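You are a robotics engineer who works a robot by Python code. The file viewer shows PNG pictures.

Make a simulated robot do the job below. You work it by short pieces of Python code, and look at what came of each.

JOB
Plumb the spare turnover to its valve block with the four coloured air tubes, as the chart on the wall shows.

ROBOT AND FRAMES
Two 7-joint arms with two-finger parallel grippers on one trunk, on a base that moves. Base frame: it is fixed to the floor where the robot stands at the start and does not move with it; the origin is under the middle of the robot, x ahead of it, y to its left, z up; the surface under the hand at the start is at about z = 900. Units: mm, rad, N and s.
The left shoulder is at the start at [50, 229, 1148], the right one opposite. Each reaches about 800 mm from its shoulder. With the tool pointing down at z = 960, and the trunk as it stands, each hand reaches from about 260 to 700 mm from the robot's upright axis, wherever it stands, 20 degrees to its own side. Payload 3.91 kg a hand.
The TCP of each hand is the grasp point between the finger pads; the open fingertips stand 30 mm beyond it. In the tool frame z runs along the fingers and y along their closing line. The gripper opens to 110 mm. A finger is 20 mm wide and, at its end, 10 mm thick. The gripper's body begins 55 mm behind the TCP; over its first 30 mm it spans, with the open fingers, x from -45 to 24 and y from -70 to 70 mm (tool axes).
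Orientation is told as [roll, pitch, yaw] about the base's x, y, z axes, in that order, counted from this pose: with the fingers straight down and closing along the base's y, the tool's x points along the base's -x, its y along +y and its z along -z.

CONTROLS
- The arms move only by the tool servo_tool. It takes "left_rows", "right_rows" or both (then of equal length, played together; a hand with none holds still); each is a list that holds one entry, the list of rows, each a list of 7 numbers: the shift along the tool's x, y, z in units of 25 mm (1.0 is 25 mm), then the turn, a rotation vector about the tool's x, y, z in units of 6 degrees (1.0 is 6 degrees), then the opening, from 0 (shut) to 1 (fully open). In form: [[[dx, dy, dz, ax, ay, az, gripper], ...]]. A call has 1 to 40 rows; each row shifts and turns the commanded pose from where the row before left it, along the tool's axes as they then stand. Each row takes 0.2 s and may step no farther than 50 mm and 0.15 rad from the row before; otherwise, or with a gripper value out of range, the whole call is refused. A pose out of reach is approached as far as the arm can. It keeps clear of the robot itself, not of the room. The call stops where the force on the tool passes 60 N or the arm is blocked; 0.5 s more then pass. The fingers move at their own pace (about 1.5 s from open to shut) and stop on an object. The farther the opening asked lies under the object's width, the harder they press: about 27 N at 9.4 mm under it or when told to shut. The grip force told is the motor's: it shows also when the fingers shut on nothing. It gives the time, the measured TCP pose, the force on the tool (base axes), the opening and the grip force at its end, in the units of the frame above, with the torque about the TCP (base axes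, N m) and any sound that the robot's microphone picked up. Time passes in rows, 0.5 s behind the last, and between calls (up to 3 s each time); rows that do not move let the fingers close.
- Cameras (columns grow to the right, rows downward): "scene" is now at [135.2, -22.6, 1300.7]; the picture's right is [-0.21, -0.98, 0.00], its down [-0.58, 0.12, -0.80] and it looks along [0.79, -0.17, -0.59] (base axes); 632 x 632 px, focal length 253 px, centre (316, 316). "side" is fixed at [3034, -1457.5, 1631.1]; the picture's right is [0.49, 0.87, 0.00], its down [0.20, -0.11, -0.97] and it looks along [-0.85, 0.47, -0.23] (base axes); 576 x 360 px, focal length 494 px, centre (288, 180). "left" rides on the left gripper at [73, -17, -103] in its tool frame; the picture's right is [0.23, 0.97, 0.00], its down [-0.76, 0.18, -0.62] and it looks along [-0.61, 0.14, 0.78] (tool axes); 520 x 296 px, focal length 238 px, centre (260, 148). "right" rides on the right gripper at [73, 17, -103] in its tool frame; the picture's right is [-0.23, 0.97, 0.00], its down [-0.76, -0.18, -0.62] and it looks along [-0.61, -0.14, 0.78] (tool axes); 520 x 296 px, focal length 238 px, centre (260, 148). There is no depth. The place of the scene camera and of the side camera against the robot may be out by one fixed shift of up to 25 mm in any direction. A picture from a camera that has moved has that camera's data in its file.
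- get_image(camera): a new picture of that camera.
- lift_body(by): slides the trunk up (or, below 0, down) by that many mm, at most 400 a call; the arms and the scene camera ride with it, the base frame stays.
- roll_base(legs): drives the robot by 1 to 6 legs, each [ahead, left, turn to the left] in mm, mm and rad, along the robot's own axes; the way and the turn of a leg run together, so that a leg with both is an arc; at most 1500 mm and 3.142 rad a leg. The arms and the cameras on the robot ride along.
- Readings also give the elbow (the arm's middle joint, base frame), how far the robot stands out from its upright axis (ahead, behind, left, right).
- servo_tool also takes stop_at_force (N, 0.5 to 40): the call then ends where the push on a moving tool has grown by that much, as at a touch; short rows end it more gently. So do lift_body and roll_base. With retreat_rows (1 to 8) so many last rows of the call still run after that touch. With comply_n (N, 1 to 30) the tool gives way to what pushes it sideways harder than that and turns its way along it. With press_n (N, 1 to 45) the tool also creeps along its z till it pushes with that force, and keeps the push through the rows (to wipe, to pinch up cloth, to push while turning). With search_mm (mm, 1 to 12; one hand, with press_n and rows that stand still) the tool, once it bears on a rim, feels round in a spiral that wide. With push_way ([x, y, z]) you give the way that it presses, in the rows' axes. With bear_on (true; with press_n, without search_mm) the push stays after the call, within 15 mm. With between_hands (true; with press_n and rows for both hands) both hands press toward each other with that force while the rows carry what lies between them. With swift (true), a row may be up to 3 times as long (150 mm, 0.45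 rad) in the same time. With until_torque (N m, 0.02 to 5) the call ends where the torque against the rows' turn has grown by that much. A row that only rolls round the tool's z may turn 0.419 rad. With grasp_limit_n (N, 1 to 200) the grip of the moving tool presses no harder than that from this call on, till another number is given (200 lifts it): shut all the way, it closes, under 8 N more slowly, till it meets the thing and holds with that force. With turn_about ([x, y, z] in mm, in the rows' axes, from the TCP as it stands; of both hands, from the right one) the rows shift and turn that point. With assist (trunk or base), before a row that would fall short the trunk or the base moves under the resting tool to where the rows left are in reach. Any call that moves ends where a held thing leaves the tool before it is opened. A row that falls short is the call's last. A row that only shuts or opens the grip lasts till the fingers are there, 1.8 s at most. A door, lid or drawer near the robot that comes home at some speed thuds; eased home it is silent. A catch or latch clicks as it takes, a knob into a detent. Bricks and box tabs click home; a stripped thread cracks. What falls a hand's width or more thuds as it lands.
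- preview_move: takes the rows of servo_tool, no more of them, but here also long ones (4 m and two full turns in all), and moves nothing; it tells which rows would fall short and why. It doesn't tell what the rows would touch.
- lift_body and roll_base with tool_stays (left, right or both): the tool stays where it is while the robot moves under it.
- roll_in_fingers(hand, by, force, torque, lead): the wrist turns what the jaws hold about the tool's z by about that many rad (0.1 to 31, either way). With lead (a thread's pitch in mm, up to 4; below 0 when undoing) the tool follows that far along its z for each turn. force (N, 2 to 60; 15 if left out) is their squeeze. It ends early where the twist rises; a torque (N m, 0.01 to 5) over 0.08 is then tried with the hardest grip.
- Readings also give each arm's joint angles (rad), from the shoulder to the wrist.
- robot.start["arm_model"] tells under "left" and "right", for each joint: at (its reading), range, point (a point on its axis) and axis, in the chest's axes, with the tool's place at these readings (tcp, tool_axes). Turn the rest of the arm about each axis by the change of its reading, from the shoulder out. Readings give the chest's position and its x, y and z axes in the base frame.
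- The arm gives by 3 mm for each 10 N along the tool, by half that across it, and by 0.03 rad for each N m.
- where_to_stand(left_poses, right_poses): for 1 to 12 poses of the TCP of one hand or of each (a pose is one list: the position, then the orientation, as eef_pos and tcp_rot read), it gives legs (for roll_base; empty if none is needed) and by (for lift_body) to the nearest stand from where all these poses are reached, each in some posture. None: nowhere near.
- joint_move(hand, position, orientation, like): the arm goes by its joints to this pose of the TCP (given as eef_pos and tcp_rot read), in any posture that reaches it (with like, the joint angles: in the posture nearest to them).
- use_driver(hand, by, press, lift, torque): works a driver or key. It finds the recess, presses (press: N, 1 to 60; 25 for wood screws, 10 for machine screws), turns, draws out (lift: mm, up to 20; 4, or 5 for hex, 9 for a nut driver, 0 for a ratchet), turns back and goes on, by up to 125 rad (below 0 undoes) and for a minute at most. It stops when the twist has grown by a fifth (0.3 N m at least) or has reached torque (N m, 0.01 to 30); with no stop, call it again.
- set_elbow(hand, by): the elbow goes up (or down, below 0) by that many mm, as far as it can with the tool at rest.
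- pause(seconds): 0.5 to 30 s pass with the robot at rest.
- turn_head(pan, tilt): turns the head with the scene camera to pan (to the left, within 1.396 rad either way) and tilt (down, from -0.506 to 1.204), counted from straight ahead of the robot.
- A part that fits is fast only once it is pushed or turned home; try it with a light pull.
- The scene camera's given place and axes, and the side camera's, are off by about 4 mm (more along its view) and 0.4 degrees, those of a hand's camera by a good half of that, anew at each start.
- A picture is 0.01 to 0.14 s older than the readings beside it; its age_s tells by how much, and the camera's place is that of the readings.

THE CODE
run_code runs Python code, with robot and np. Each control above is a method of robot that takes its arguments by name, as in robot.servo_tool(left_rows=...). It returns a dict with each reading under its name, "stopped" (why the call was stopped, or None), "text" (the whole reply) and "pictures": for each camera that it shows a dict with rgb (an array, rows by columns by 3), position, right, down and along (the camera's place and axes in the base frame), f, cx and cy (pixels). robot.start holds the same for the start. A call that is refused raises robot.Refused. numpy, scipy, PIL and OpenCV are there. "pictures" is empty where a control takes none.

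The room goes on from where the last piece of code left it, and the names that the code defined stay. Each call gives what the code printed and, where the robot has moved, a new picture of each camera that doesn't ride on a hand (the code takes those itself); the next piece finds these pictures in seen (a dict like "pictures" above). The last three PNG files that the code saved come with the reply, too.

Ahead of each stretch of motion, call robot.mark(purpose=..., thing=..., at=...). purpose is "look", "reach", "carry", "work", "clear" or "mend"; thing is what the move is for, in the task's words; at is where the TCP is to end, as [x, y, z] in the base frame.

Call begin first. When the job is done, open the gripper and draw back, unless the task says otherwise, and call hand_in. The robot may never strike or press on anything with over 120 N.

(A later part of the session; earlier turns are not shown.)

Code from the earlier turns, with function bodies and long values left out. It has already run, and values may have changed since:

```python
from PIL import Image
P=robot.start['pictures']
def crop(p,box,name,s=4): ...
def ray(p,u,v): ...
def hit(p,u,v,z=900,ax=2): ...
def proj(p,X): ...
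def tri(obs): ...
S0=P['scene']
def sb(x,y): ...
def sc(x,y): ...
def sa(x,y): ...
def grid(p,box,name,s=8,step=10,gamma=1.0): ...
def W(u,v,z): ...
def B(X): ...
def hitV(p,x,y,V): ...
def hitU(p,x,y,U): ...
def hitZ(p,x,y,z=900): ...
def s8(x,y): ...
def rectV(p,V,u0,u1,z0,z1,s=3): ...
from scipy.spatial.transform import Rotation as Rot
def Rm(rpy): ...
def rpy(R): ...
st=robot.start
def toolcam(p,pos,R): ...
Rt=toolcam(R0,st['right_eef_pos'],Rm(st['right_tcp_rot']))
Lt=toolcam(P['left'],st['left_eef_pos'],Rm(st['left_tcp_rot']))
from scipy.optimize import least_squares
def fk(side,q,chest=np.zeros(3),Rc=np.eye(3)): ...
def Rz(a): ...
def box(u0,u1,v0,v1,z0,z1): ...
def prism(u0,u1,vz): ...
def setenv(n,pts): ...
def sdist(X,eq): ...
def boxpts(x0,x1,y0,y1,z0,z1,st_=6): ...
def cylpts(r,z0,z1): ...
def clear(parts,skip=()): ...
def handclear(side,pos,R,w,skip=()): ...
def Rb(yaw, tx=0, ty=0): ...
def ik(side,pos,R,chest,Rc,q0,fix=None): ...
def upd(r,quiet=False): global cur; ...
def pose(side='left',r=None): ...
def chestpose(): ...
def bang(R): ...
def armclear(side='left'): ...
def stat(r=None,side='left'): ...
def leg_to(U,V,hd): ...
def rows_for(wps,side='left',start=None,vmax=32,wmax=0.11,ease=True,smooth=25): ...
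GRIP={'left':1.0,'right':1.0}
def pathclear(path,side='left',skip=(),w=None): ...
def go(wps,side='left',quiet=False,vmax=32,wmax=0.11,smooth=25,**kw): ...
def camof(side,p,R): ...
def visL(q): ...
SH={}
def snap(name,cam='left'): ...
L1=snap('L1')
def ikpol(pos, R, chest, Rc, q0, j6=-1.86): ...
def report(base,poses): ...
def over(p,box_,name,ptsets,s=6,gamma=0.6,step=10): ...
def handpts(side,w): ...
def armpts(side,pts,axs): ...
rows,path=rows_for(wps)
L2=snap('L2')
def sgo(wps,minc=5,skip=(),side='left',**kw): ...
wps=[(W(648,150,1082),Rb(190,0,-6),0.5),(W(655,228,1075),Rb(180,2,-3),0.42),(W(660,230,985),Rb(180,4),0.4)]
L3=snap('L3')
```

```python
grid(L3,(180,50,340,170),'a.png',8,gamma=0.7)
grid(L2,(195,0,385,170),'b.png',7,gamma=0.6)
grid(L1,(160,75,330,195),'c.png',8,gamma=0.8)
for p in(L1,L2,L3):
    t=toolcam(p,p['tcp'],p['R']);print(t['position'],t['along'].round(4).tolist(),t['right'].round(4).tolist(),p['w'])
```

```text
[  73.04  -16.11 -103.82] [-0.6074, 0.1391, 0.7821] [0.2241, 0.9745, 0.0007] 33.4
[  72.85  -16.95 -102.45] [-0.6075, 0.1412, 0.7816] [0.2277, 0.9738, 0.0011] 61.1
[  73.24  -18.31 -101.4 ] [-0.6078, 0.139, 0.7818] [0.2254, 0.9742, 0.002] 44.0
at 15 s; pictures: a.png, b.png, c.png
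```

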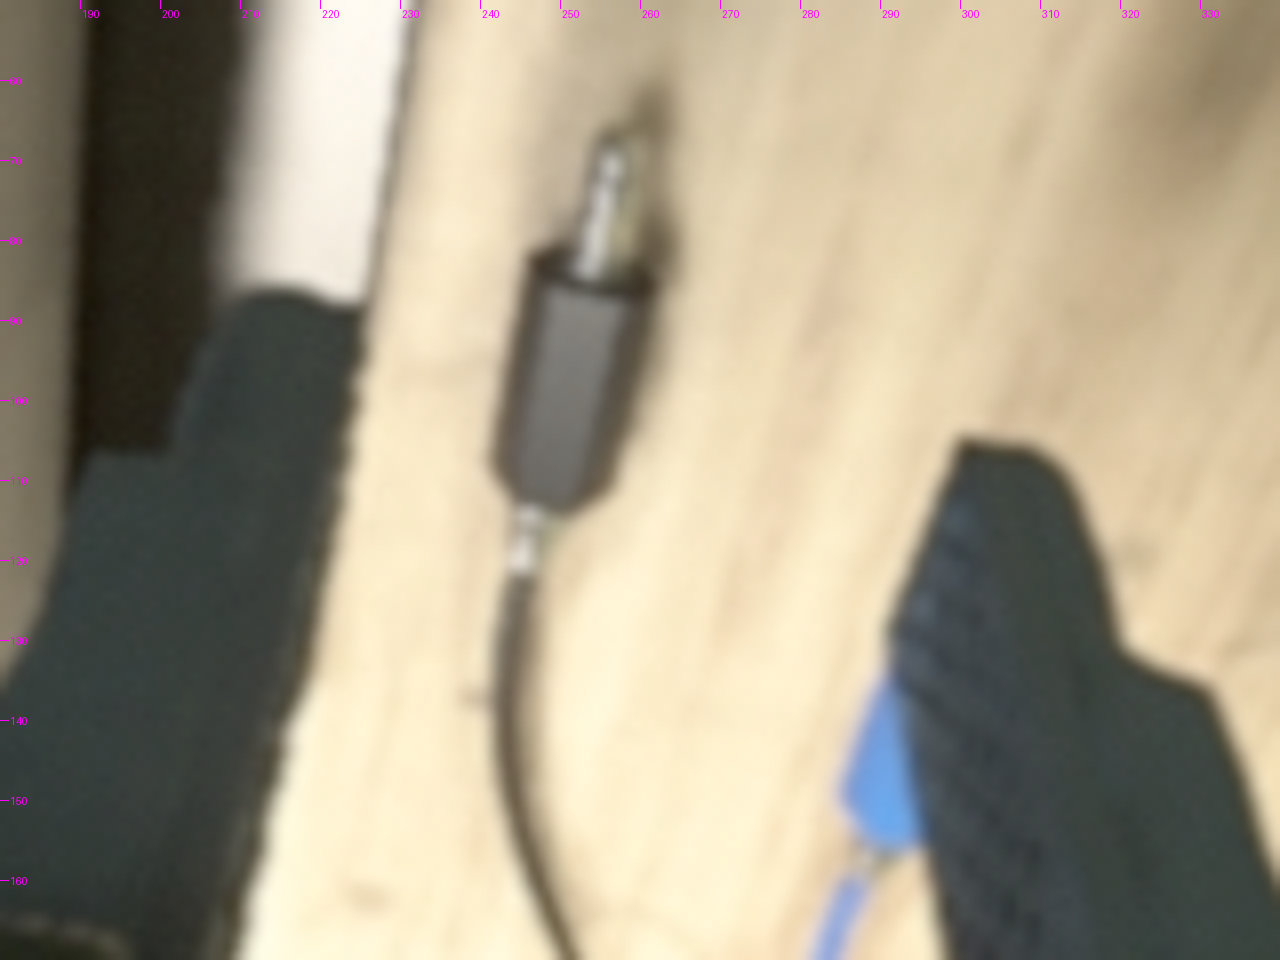

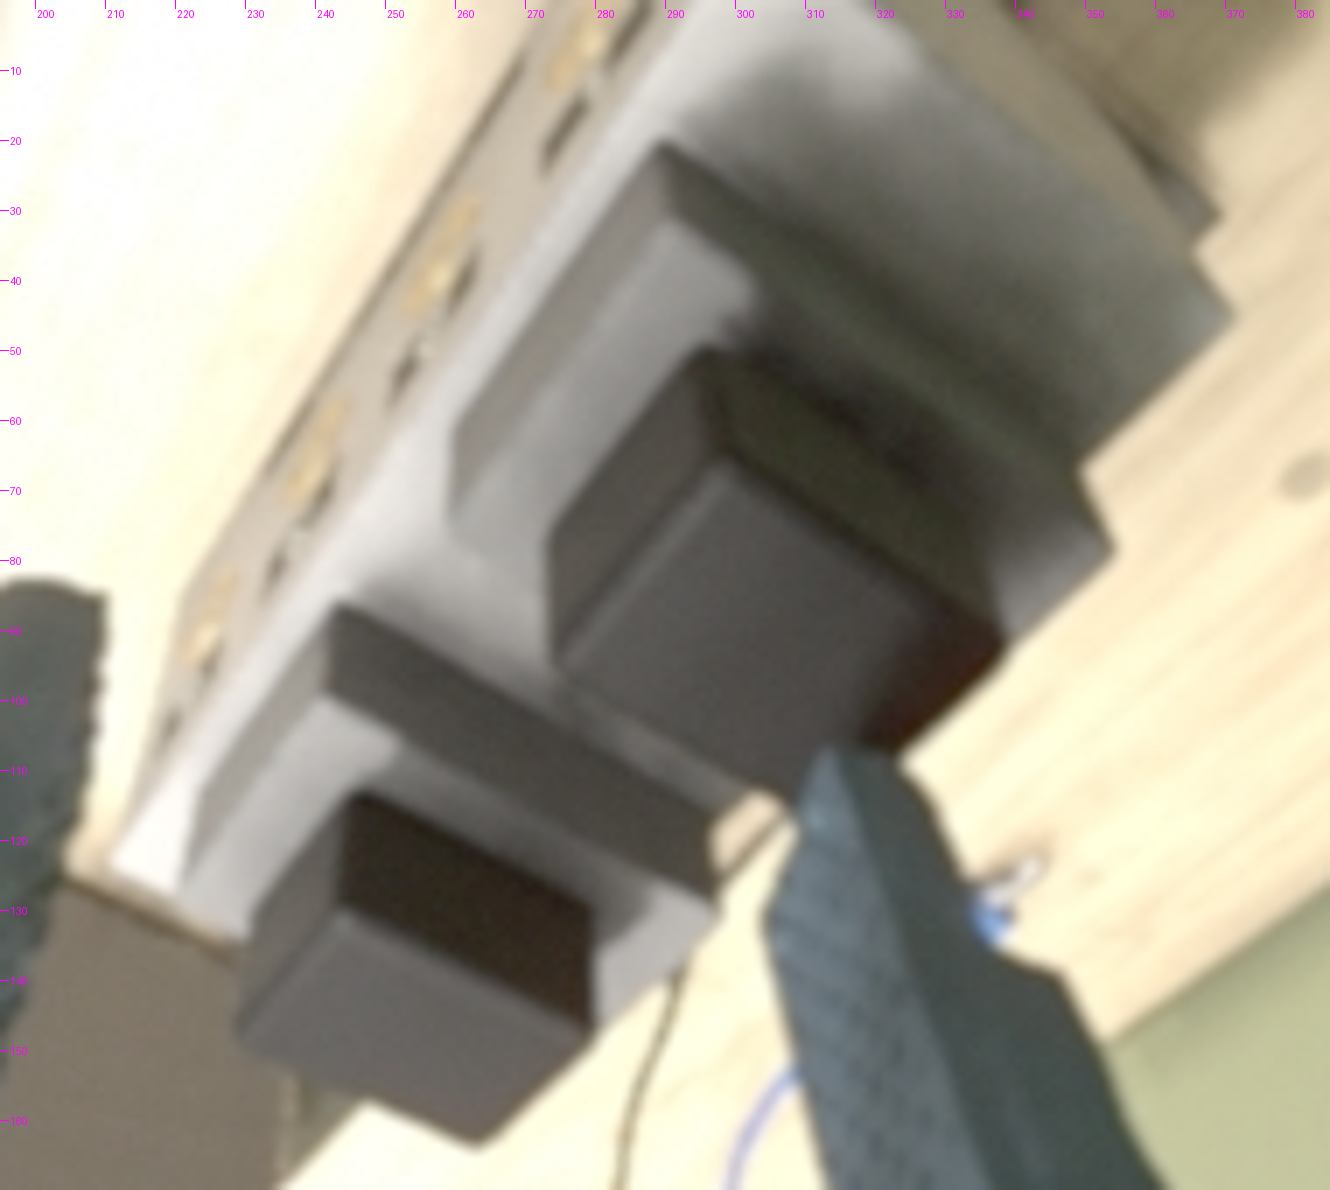

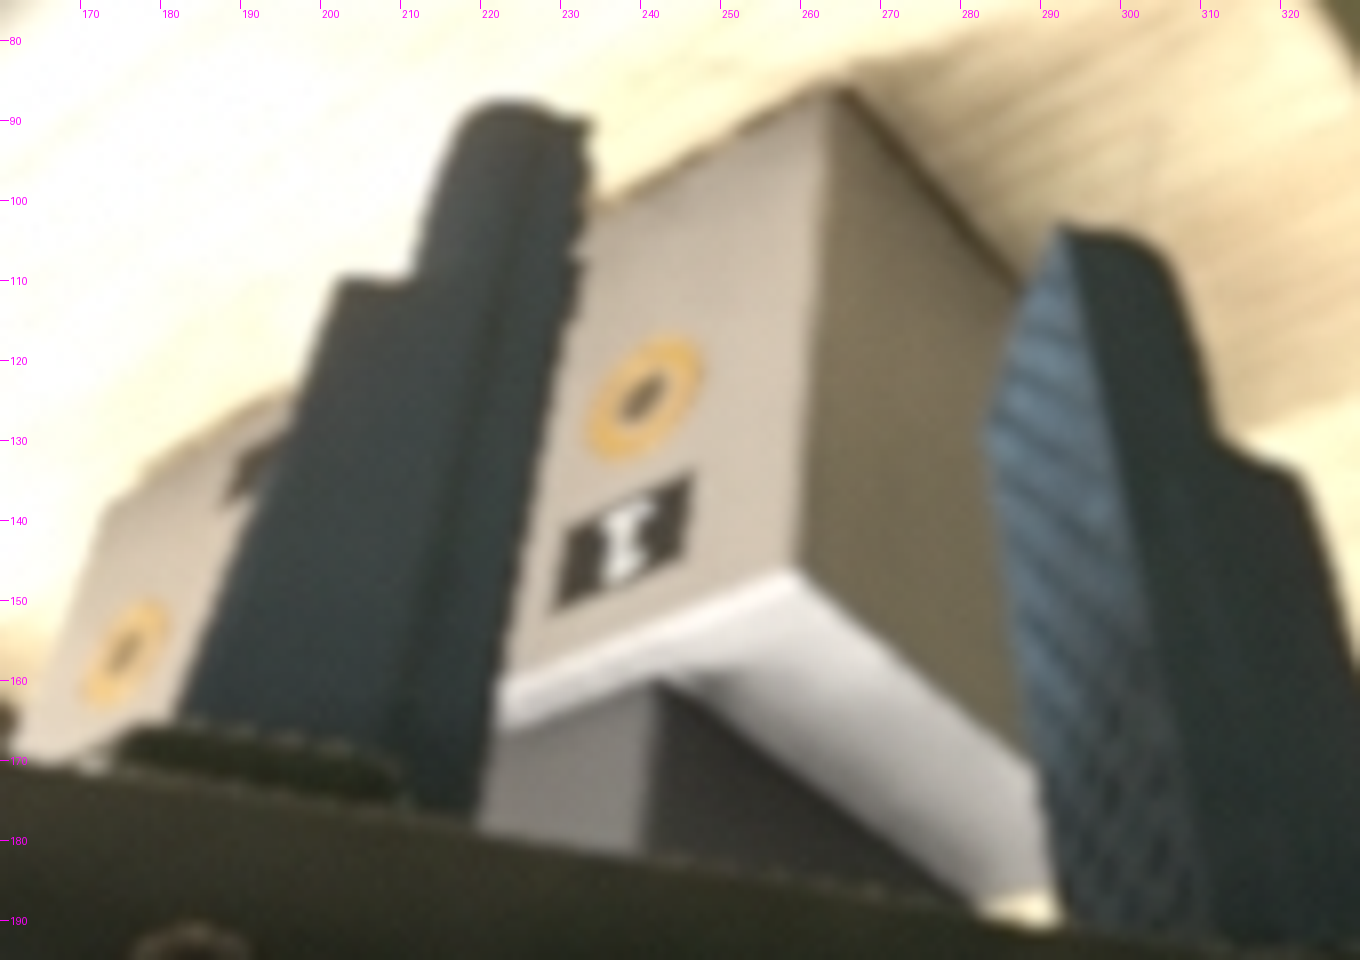

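```python
L0=dict(P['left']);L0['tcp'],L0['R']=pose('left',st);L0['w']=110.
def multi(items,name,s=10,r=14,gamma=0.6,cols=4):
    from PIL import ImageDraw
    n=len(items);W_=2*r*s;im=Image.new('RGB',(W_*min(cols,n),W_*((n+cols-1)//cols)))
    for i,(p,x,y) in enumerate(items):
        a=(255*(p['rgb']/255.)**gamma).astype(np.uint8)
        x0,y0=int(round(x))-r,int(round(y))-r
        t=Image.fromarray(a).crop((x0,y0,x0+2*r,y0+2*r)).resize((W_,W_),Image.BICUBIC);d=ImageDraw.Draw(t)
        X,Y=(x-x0)*s,(y-y0)*s;d.line([(X-5,Y),(X+5,Y)],fill='red');d.line([(X,Y-5),(X,Y+5)],fill='red');d.text((2,2),f'{i}: {x:.1f},{y:.1f}',fill='red')
        im.paste(t,((i%cols)*W_,(i//cols)*W_))
    im.save(name)
multi([(L0,168.5,75),(L0,348.5,115.5),(L0,336.5,137),(L1,383,171),(L2,480,57),(L3,312,7),(L1,148.5,88.5),(L2,186,24),(L3,108.5,95.5),(L3,120,144),(L3,138,121),(L3,81,151),(L3,57,72),(L2,277.5,5),(L2,224.5,89),(L1,213,52.5)],'a.png')
```

```text
at 15 s; pictures: a.png
```

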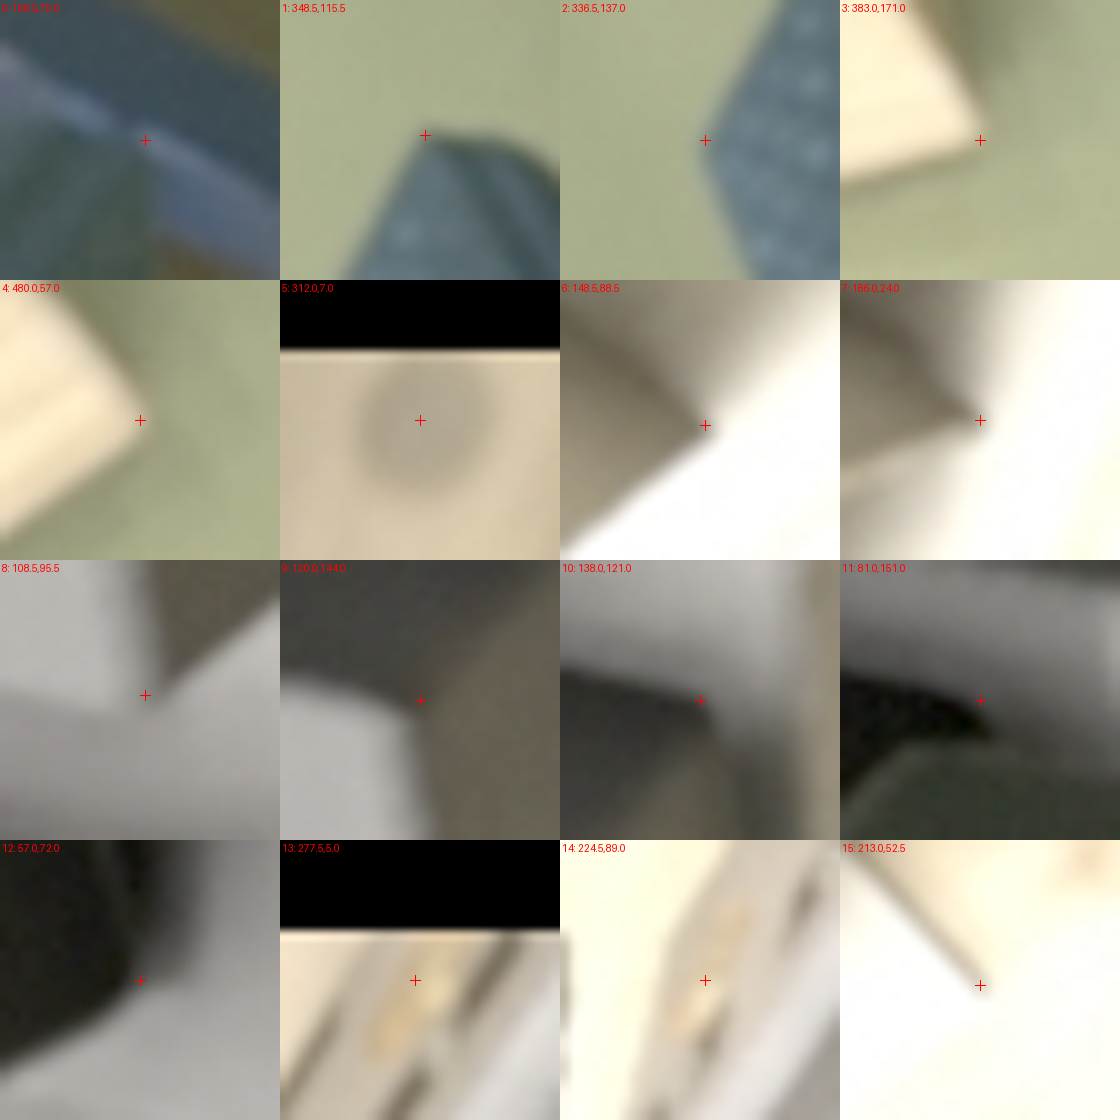

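```python
CN=np.array([73.,-17,-103])
_al=np.array([-0.6068,0.1416,0.7822]);_ri=np.array([0.2272,0.9738,0.0]);_al/=np.linalg.norm(_al);_ri-=_al*(_ri@_al);_ri/=np.linalg.norm(_ri);CR=np.stack([_ri,np.cross(_al,_ri),_al],1)
def bestpose(p):
    Rc_=np.stack([p['right'],p['down'],p['along']],1)@CR.T
    R=Rot.from_matrix([Rc_,p['R']]).mean().as_matrix()
    return 0.6*p['tcp']+0.4*(p['position']-R@CN),R
CAL=np.zeros(6)
def cam(p,cal=None,d=None):
    cal=CAL if cal is None else cal
    if 'best' not in p: p['best']=bestpose(p)
    t,R=p['best']
    if d is not None: t=t+d[:3];R=R@Rot.from_rotvec(d[3:]).as_matrix()
    A=R@CR@Rot.from_rotvec(cal[3:]).as_matrix()
    return dict(rgb=p['rgb'],position=t+R@(CN+cal[:3]),right=A[:,0],down=A[:,1],along=A[:,2],f=237.5,cx=260.,cy=148.)
def camT(p,cal=None):
    cal=CAL if cal is None else cal
    A=CR@Rot.from_rotvec(cal[3:]).as_matrix()
    return dict(rgb=p['rgb'],position=CN+cal[:3],right=A[:,0],down=A[:,1],along=A[:,2],f=237.5,cx=260.,cy=148.)
SH['L0']=L0
FING=[(110,(169.7,76.8),(348,114.8),(336,138)),(61.1,(210.3,84.6),(313.3,106.2),(303.7,130.5)),(44,(225.8,87.7),(299.8,104.2),(290.7,129)),(33.4,(234.2,89.8),(292.3,102.3),(282.7,128))]
PAR=dict(xw=9.,dw=0.,Vf=102.,pU=612.,pd=34.,pz=938.,vU0=598.,vU1=640.,vU2=668.,vV0=106.,vV1=164.,bz=980.,vz=1005.,bU0=586.,bU1=738.,bV1=170.,tz=900.,cU=526.,cV=329.,kU=610.,kV=260.,gU=683.,gV=38.,sU=604.,sV=112.,sV1=150.,sz=1033.,sU1=636.,sU2=672.)
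OBS=[('L1',(240.5,124.6),'pU,Vf,pz',.3),('L1',(175.5,156.3),'pU+3*pd,Vf,pz',.3),('L2',(278,4.5),'pU,Vf,pz',1),('L2',(258.3,36.8),'pU+pd,Vf,pz',.7),('L2',(240.3,64.3),'pU+2*pd,Vf,pz',.7),('L2',(225.3,88.5),'pU+3*pd,Vf,pz',.7),
('L1',(242.5,159.7),'vU0,vV0,bz',.6),('L2',(289.7,20.3),'vU0,vV0,bz',.6),('L2',(290.5,31.5),'vU0,vV0,vz',.7),('L2',(354.3,78.5),'vU0,vV1,vz',.6),('L2',(259,75),'vU1,vV0,vz',1),('L3',(109.5,97.5),'vU1,vV1,vz',.7),
('L2',(243,86),'vU2,vV0,bz',.6),('L2',(241.5,99),'vU2,vV0,vz',.6),('L2',(297.5,129.5),'vU2,vV1,vz',.6),('L3',(119.5,145),'vU2,vV1,vz',.7),('L3',(138.5,121.5),'vU2,vV1,bz',.7),
('L1',(259,146),'bU0,Vf,bz',.6),('L1',(264.3,85.3),'bU0,Vf,tz',.7),('L1',(173,138),'bU1,Vf,tz',1),('L2',(210.5,123),'bU1,Vf,bz',.7),('L2',(372,45),'bU0,bV1,bz',.7),
('L1',(383.3,170.7),'cU,cV,tz',.7),('L2',(481,57.3),'cU,cV,tz',.7),('L2',(381.5,67.8),'kU,kV,tz',.5),('L3',(312.5,7),'kU,kV,tz',.7),('L1',(149.8,89.2),'gU,gV,tz+2',.8),('L2',(186.8,24.3),'gU,gV,tz+2',.8),
('L2',(296,49),'sU,sV,vz',.7),('L2',(298.5,65.5),'sU,sV,sz',.7),('L2',(339.5,92),'sU,sV1,sz',1),('L2',(273.5,95.5),'sU1,sV,sz',.7),('L3',(57,72),'sU1,sV1,vz',1.5),('L2',(245.5,113),'sU2,sV,vz',.7),('L2',(244,130),'sU2,sV,sz',.7),('L2',(280.5,148.5),'sU2,sV1,sz',.7)]
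def solve():
    global CAL,EST,DPO
    names=list(PAR);shots=sorted({o[0] for o in OBS});codes=[compile(o[2],'','eval') for o in OBS]
    def f(x):
        cal=x[:6];v=dict(zip(names,x[6:6+len(names)]));D=x[6+len(names):].reshape(-1,6)
        r=[cal[:3]/2,cal[3:]/0.004,(D[:,:3]/0.5).ravel(),(D[:,3:]/0.001).ravel(),[(v['tz']-900)/2,v['dw']/0.7]]
        ct=camT(L0,cal)
        for w,a,b,c in FING:
            h=w/2+v['dw'];r.append(((proj(ct,[[v['xw'],-h,30],[v['xw'],h,30],[-v['xw'],h,30]])-[a,b,c])/0.6).ravel())
        cs={s:cam(SH[s],cal,D[i]) for i,s in enumerate(shots)}
        for o,cd in zip(OBS,codes): r.append((proj(cs[o[0]],W(*eval(cd,{},v)))-o[1])/o[3])
        r.append((x[6:6+len(names)]-list(PAR.values()))/50)
        return np.concatenate(r)
    x0=np.r_[CAL,list(PAR.values()),np.zeros(6*len(shots))]
    s=least_squares(f,x0,x_scale='jac',loss='soft_l1');sd=np.sqrt(np.diag(np.linalg.inv(s.jac.T@s.jac)))
    CAL=s.x[:6];EST=dict(zip(names,s.x[6:6+len(names)]));DPO=dict(zip(shots,s.x[6+len(names):].reshape(-1,6)))
    print('cal',CAL[:3],np.degrees(CAL[3:]),'sd',sd[:3],'cost',s.cost)
    print({n:(round(float(EST[n]),1),round(float(sd[6+i]),1)) for i,n in enumerate(names)})
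    for o,cd in zip(OBS,codes):
        e=proj(cam(SH[o[0]],CAL,DPO[o[0]]),W(*eval(cd,{},EST)))-o[1]
        if np.abs(e).max()>1.8*o[3]: print('  res',o,e)
solve()
c3=cam(L3);za=EST['tz']+7
for n,xy in dict(tip=(257.3,66),sh=(254,83.5),shL=(246,82),shR=(262.3,85.5),reL=(241.3,108),reR=(256.5,110.5),fer=(245.6,121.5),blue=(289,157)).items(): print(n,hitZ(c3,*xy,za))
```

```text
cal [ 0.62 -0.9  -0.22] [-0.24  0.23 -0.03] sd [0.84 0.61 1.09] cost 41.61076743441744
{'xw': (9.6, 0.2), 'dw': (1.5, 0.3), 'Vf': (99.1, 0.8), 'pU': (608.0, 0.9), 'pd': (32.3, 0.3), 'pz': (943.7, 1.3), 'vU0': (605.1, 0.7), 'vU1': (644.1, 0.8), 'vU2': (669.6, 0.8), 'vV0': (104.1, 0.6), 'vV1': (164.1, 0.6), 'bz': (980.7, 1.1), 'vz': (1001.8, 1.1), 'bU0': (583.7, 0.7), 'bU1': (726.9, 1.7), 'bV1': (167.1, 0.9), 'tz': (901.3, 1.6), 'cU': (534.1, 1.2), 'cV': (326.1, 2.2), 'kU': (604.3, 0.8), 'kV': (247.5, 0.9), 'gU': (684.5, 1.4), 'gV': (38.5, 1.0), 'sU': (611.8, 0.8), 'sV': (113.4, 0.7), 'sV1': (147.8, 1.2), 'sz': (1026.1, 1.5), 'sU1': (637.8, 0.9), 'sU2': (678.0, 1.2)}
  res ('L2', (297.5, 129.5), 'vU2,vV1,vz', 0.6) [0.51 1.21]
  res ('L1', (259, 146), 'bU0,Vf,bz', 0.6) [0.   2.14]
  res ('L1', (264.3, 85.3), 'bU0,Vf,tz', 0.7) [-0.71 -2.79]
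  res ('L1', (173, 138), 'bU1,Vf,tz', 1) [ 0.96 -3.37]
  res ('L2', (381.5, 67.8), 'kU,kV,tz', 0.5) [0.32 0.99]
  res ('L3', (57, 72), 'sU1,sV1,vz', 1.5) [6.93 0.98]
  res ('L2', (245.5, 113), 'sU2,sV,vz', 0.7) [ 0.43 -1.3 ]
  res ('L2', (280.5, 148.5), 'sU2,sV1,sz', 0.7) [-1.41 -0.4 ]
tip [650.32 220.47 908.29]
sh [664.58 220.94 908.29]
shL [664.96 214.49 908.29]
shR [664.54 227.74 908.29]
reL [688.85 214.95 908.29]
reR [687.82 228.11 908.29]
fer [701.17 221.07 908.29]
blue [729.99 270.23 908.29]
at 15 s; pictures: none, as the robot has not moved
```

```python
import re
PAR.update(by=0.,ro=0.5)
def blk(o):
    e=o[2]
    if re.match(r'(pU|vU|bU|sU)',e):
        u,v,z=e.split(',')
        if u.startswith('pU'): v='Vf-ro'
        e=f'{u}-(({v})-102)*by/57.3,{v}+(({u})-660)*by/57.3,{z}'
    return (o[0],o[1],e,o[3])
OBS0=[o for o in OBS if o[1]!=(57,72)]
OBS=[blk(o) for o in OBS0]
solve()
c1=cam(L1,CAL,DPO['L1']);c2=cam(L2,CAL,DPO['L2'])
Image.fromarray(np.vstack([rectV(c1,EST['Vf'],570,750,890,1000,6),rectV(c2,EST['Vf'],570,750,890,1000,6)])).save('a.png')
```

```text
cal [ 0.5  -0.4  -0.25] [-0.14  0.03  0.14] sd [0.77 0.56 1.08] cost 29.94062395876184
{'xw': (9.7, 0.2), 'dw': (1.4, 0.3), 'Vf': (98.8, 0.9), 'pU': (608.4, 0.8), 'pd': (32.2, 0.3), 'pz': (942.9, 1.3), 'vU0': (605.3, 0.7), 'vU1': (643.9, 0.8), 'vU2': (669.7, 0.7), 'vV0': (103.8, 0.6), 'vV1': (163.5, 0.6), 'bz': (980.1, 1.1), 'vz': (1001.2, 1.1), 'bU0': (583.7, 0.7), 'bU1': (726.9, 1.4), 'bV1': (166.8, 1.0), 'tz': (900.7, 1.4), 'cU': (535.2, 1.1), 'cV': (326.9, 2.2), 'kU': (604.6, 0.8), 'kV': (247.7, 1.0), 'gU': (684.4, 1.4), 'gV': (38.1, 1.0), 'sU': (612.6, 0.7), 'sV': (113.9, 0.7), 'sV1': (150.3, 1.0), 'sz': (1023.5, 1.4), 'sU1': (639.7, 1.0), 'sU2': (679.5, 1.0), 'by': (-0.6, 0.3), 'ro': (-0.3, 0.8)}
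  res ('L1', (259, 146), 'bU0-((Vf)-102)*by/57.3,Vf+((bU0)-660)*by/57.3,bz', 0.6) [0.28 2.02]
  res ('L1', (264.3, 85.3), 'bU0-((Vf)-102)*by/57.3,Vf+((bU0)-660)*by/57.3,tz', 0.7) [-0.53 -2.64]
  res ('L1', (173, 138), 'bU1-((Vf)-102)*by/57.3,Vf+((bU1)-660)*by/57.3,tz', 1) [ 0.73 -3.61]
at 15 s; pictures: a.png
```

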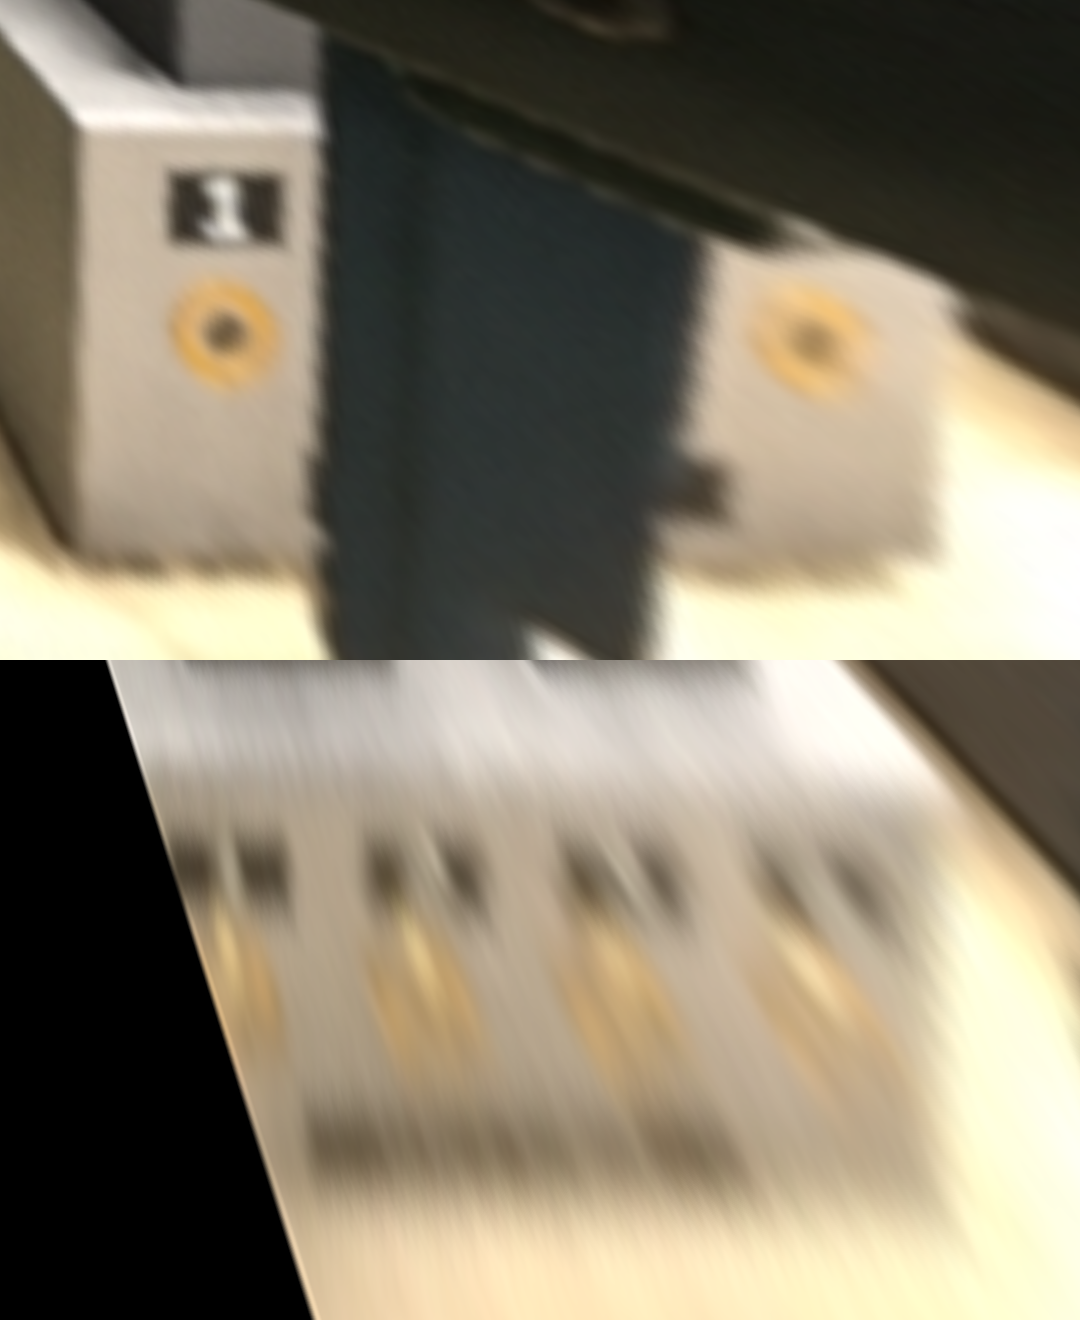

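```python
PAR.update(fz=906.)
OBS0=[(o[0],o[1],o[2].replace('Vf,tz','Vf,fz'),o[3]) for o in OBS0]
OBS=[blk(o) for o in OBS0];solve()
c3=cam(L3,CAL,DPO['L3']);za=EST['tz']+6
sh=hitZ(c3,254,83.5,za);re_=hitZ(c3,248.9,109.3,za);print(sh,re_,'plate',hitZ(c3,231.5,50,906),hitZ(c3,225.5,85,906),hitZ(c3,225.5,85,900))
setenv('vb',box(583,728,99,168,900,981));setenv('valve1',box(604,645,103,164,980,1003));setenv('valve2',box(668,709,103,164,980,1003))
setenv('sol1',box(611,640,113,151,1000,1027));setenv('sol2',box(675,704,113,151,1000,1027))
setenv('vplate',box(583,728,100,197,900,906));setenv('table',box(532,3000,-250,329,860,900.3))
def graspose(sh,yaw,back=16,tx=0,ty=-2,d=26):
    R=Rb(yaw,tx,ty);a=W(np.cos(np.radians(yaw)),np.sin(np.radians(yaw)),0)
    return W(*sh)-a*back-R[:,2]*d,R
pg,Rg=graspose(sh,180.5,tx=3);print(B(pg),handclear('left',pg,Rg,21)[:5])
```

```text
cal [ 0.77 -0.35 -0.56] [-0.17 -0.01  0.1 ] sd [0.79 0.54 1.06] cost 22.14147211085628
{'xw': (9.7, 0.2), 'dw': (1.5, 0.3), 'Vf': (98.0, 0.8), 'pU': (608.1, 0.8), 'pd': (32.2, 0.3), 'pz': (943.7, 1.3), 'vU0': (605.0, 0.7), 'vU1': (643.7, 0.8), 'vU2': (669.5, 0.7), 'vV0': (103.6, 0.6), 'vV1': (163.5, 0.6), 'bz': (980.8, 1.0), 'vz': (1001.6, 1.0), 'bU0': (583.2, 0.7), 'bU1': (725.9, 1.3), 'bV1': (166.4, 1.0), 'tz': (899.0, 1.4), 'cU': (535.0, 1.1), 'cV': (328.7, 2.0), 'kU': (604.6, 0.8), 'kV': (248.1, 0.9), 'gU': (685.7, 1.2), 'gV': (37.9, 0.9), 'sU': (612.3, 0.7), 'sV': (113.7, 0.7), 'sV1': (150.0, 1.0), 'sz': (1023.9, 1.3), 'sU1': (639.4, 1.0), 'sU2': (679.2, 1.0), 'by': (-0.5, 0.2), 'ro': (-0.6, 0.7), 'fz': (906.5, 1.6)}
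  res ('L1', (259, 146), 'bU0-((Vf)-102)*by/57.3,Vf+((bU0)-660)*by/57.3,bz', 0.6) [0.17 1.66]
[665.39 220.7  904.99] [689.58 221.19 904.99] plate [643.59 199.1  906.  ] [671.99 198.33 906.  ] [674.82 197.59 900.  ]
[680.47 222.19 930.94] [(-0.7, 'fing', 'table'), (3.1, 'fing', 'vplate'), (5.0, 'body', 'valve2'), (6.8, 'body', 'vb'), (9.2, 'body', 'valve1')]
at 15 s; pictures: none, as the robot has not moved
```

```python
r=sgo([(pg+[0,0,14],Rg,21/110)],minc=2,vmax=18)
L4=snap('L4');c4=cam(L4);grid(L4,(180,50,340,170),'a.png',7,gamma=0.7)
```

```text
rows 4 clear [(5.0, ('body', 'valve2'), 3), (7.3, ('body', 'valve1'), 2), (9.5, ('fing', 'vplate'), 3), (13.3, ('fing', 'table'), 3)]
t 16.5 stop None | tcp [680.4 221.3 943.2] ang [180.5   3.   -2.1] F [ 0.3 -1.1  0.3] w 21.1 gf 0.0
   q [ 1.04  0.64 -0.87  0.76  1.08 -1.47 -0.01] elb [ 376.  211. 1167.] chest [  95. -189. 1284.] hd -0.0
   arm [(53.3, 'wrist', 'chart'), (54.4, 'fore', 'chart'), (58.3, 'wrist', 'wall')]
at 16 s; pictures: scene, side, a.png
```

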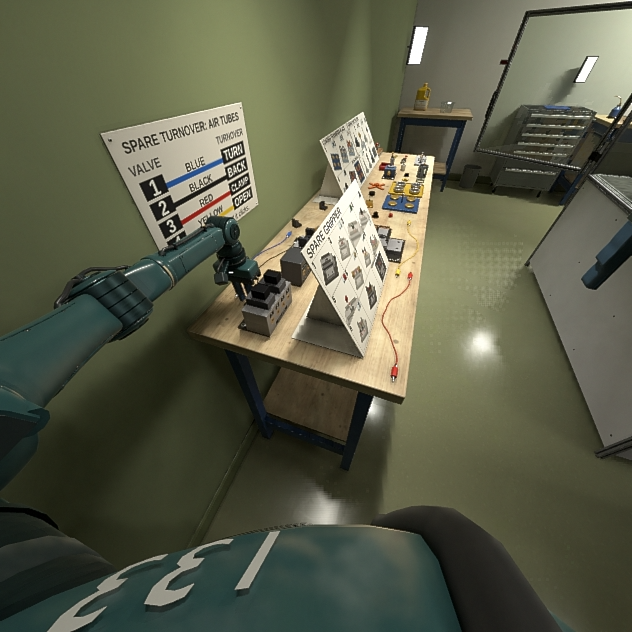

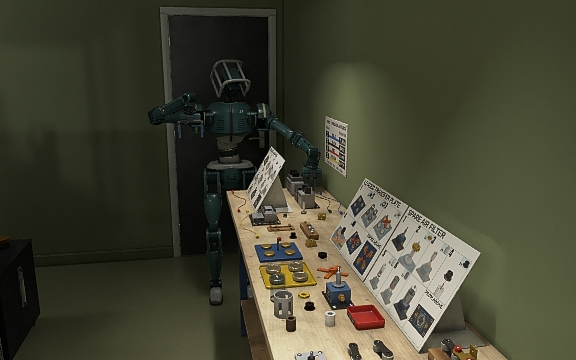

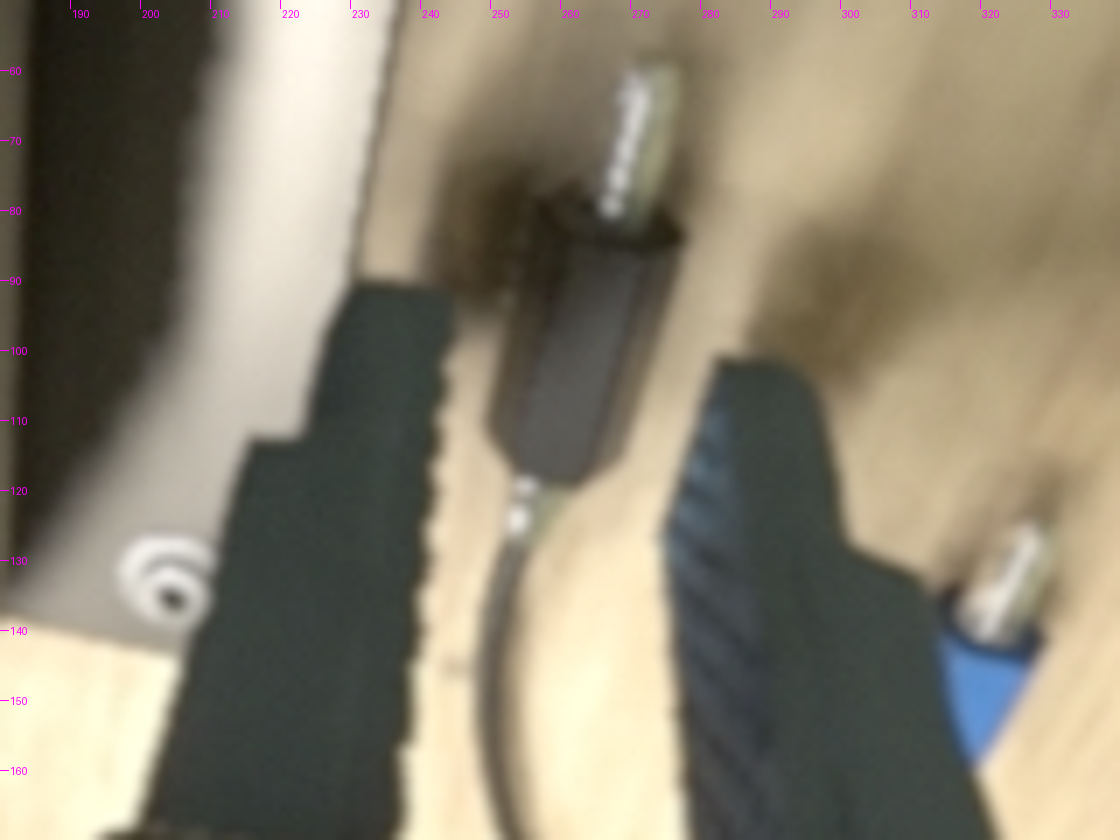

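```python
print(hitZ(c4,267.3,80.5,905.7),hitZ(c4,259,113.5,905.7),hitZ(c4,274.3,58.5,905.7),'blue sh',hitZ(c4,321.5,139,905.7),hitZ(c4,328,124,905.7))
X,e=tri([(c3,254,83.5),(c4,267.3,80.5)]);print(B(X),e)
X,e=tri([(c3,239.5,137),(c4,245.3,145)]);print(B(X),e)
r=go([(pg+[0,0,-1.5],Rg,21/110)],vmax=4,smooth=0,stop_at_force=3)
print(r['text'][:300])
```

```text
[664.9  220.23 905.7 ] [689.53 220.77 905.7 ] [650.74 220.76 905.7 ] blue sh [698.34 270.08 905.7 ] [684.84 269.19 905.7 ]
[667.64 220.71 899.64] [array([ 0. , -0.1]), array([-0. ,  0.1])]
[729.37 217.9  893.95] [array([-0.1,  0.1]), array([ 0.2, -0.1])]
t 18.1 stop stopped in row 4 (left hand): the force on the tool changed by as much as was asked; the commanded pose now lies on the row's line, as far along as the tool got | tcp [680.4 222.1 931.9] ang [180.7   3.   -1.9] F [ 0.2 -0.9  0.9] w 21.1 gf 0.0
   q [ 1.04  0.62 -0.87  0.71  1.07 -1.44 -0.03] elb [ 377.  205. 1162.] chest [  95. -189. 1284.] hd -0.0
clock: 18.1
left_eef_pos: [715.7, -2.8, 931.9]
left_tcp_rot: [-0.053, -0.034, -0.307]
left_wrist_force: [-0.1, -0.9, 0.9]
left_torque: [0.02, 0.01, 0.01]
left_grip_width: 21.1
left_finger_force: 0.0
left_joint angles: [1.038, 0.616, -0.874, 0.71, 1.075, -1.436, -0.028]
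left_elbow: [421.9, 76.2, 1162
at 18 s; pictures: scene, side
```

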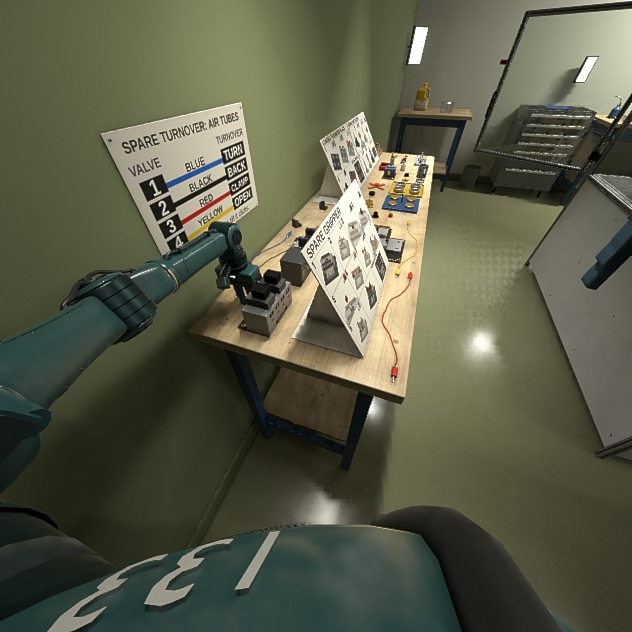

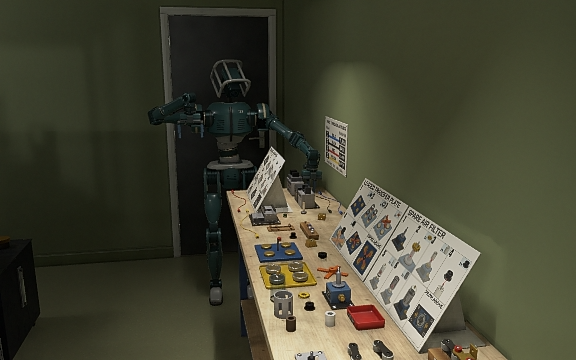

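```python
def grip(g,side='left',**kw):
    r=robot.servo_tool(**{side+'_rows':[[[0,0,0,0,0,0,g]]]},**kw);upd(r);GRIP[side]=g;return r
r=grip(0)
L5=snap('L5');grid(L5,(200,40,330,150),'a.png',9,gamma=0.6)
```

```text
t 18.7 stop None | tcp [680.2 222.2 932.1] ang [180.7   3.   -1.9] F [ 0.1 -0.2 -0.2] w 13.6 gf 27.0
   q [ 1.04  0.62 -0.87  0.71  1.07 -1.44 -0.03] elb [ 378.  207. 1161.] chest [  95. -189. 1284.] hd -0.0
at 19 s; pictures: scene, side, a.png
```

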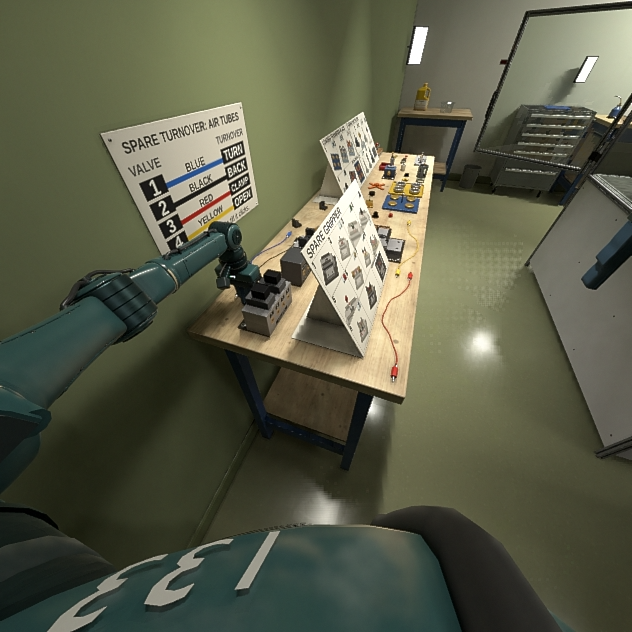

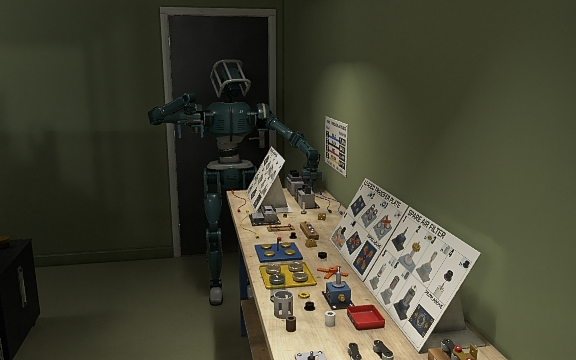

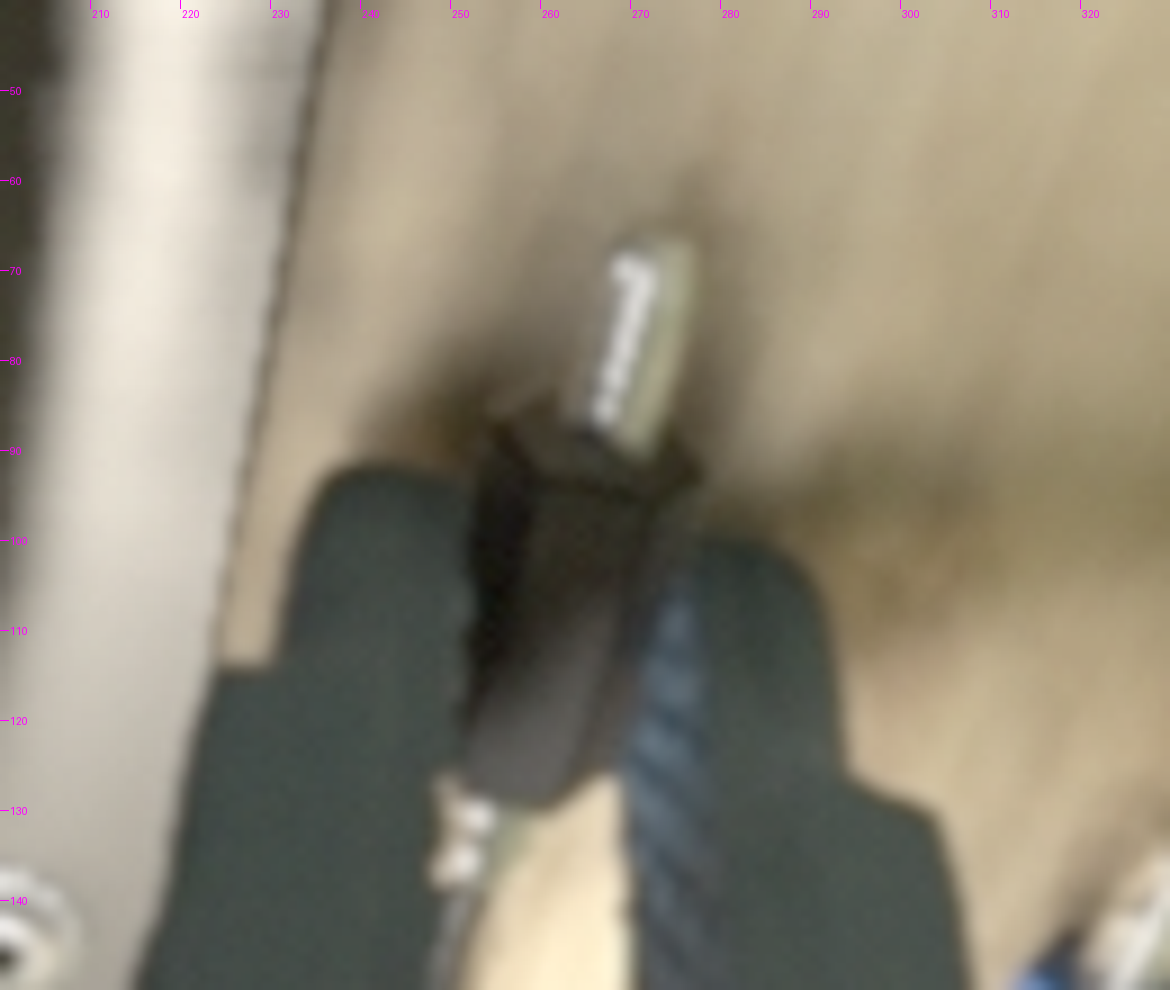

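```python
ct=camT(L5);print('tip',hit(ct,272.8,67.5,26.3),'sh',hit(ct,266.2,89,26.3))
robot.mark(purpose='carry',thing='black air tube to valve port 2',at=list(map(float,W(640,83,970))))
wps=[(W(680,228,1000),Rb(180,3,-2),0),(W(690,215,1085),Rb(165,0,-4),0),(W(712,140,1085),Rb(125,0,-2),0),(W(690,82,1075),Rb(95,0,-2),0)]
r=sgo(wps,minc=3,skip=[('fing','table'),('fing','vplate')])
L6=snap('L6');grid(L6,(0,0,520,296),'a.png',2,step=20)
S=snap('S3','scene');grid(S,(180,170,380,370),'b.png',6,gamma=0.8)
D=snap('D3','side');grid(D,(270,130,360,230),'c.png',10,gamma=0.7)
```

```text
tip [29.37  0.32 26.3 ] sh [16.26 -0.16 26.3 ]
rows 18 clear [(6.0, ('body', 'valve2'), 0), (9.4, ('body', 'valve1'), 0), (18.4, ('fing', 'sol2'), 16), (18.9, ('body', 'sol1'), 0)]
t 23.2 stop None | tcp [ 689.5   83.3 1074.2] ang [95.3  0.2 -2.1] F [ 0.3  0.2 -0.7] w 13.6 gf 26.6
   q [ 1.26  0.54 -1.    1.05  1.17 -1.76 -1.08] elb [ 408.  186. 1214.] chest [  95. -189. 1285.] hd -0.0
   arm [(81.3, 'wrist', 'sign'), (87.1, 'elbow', 'wall'), (90.9, 'fore', 'sign')]
at 23 s; pictures: scene, side, a.png, b.png, c.png
```

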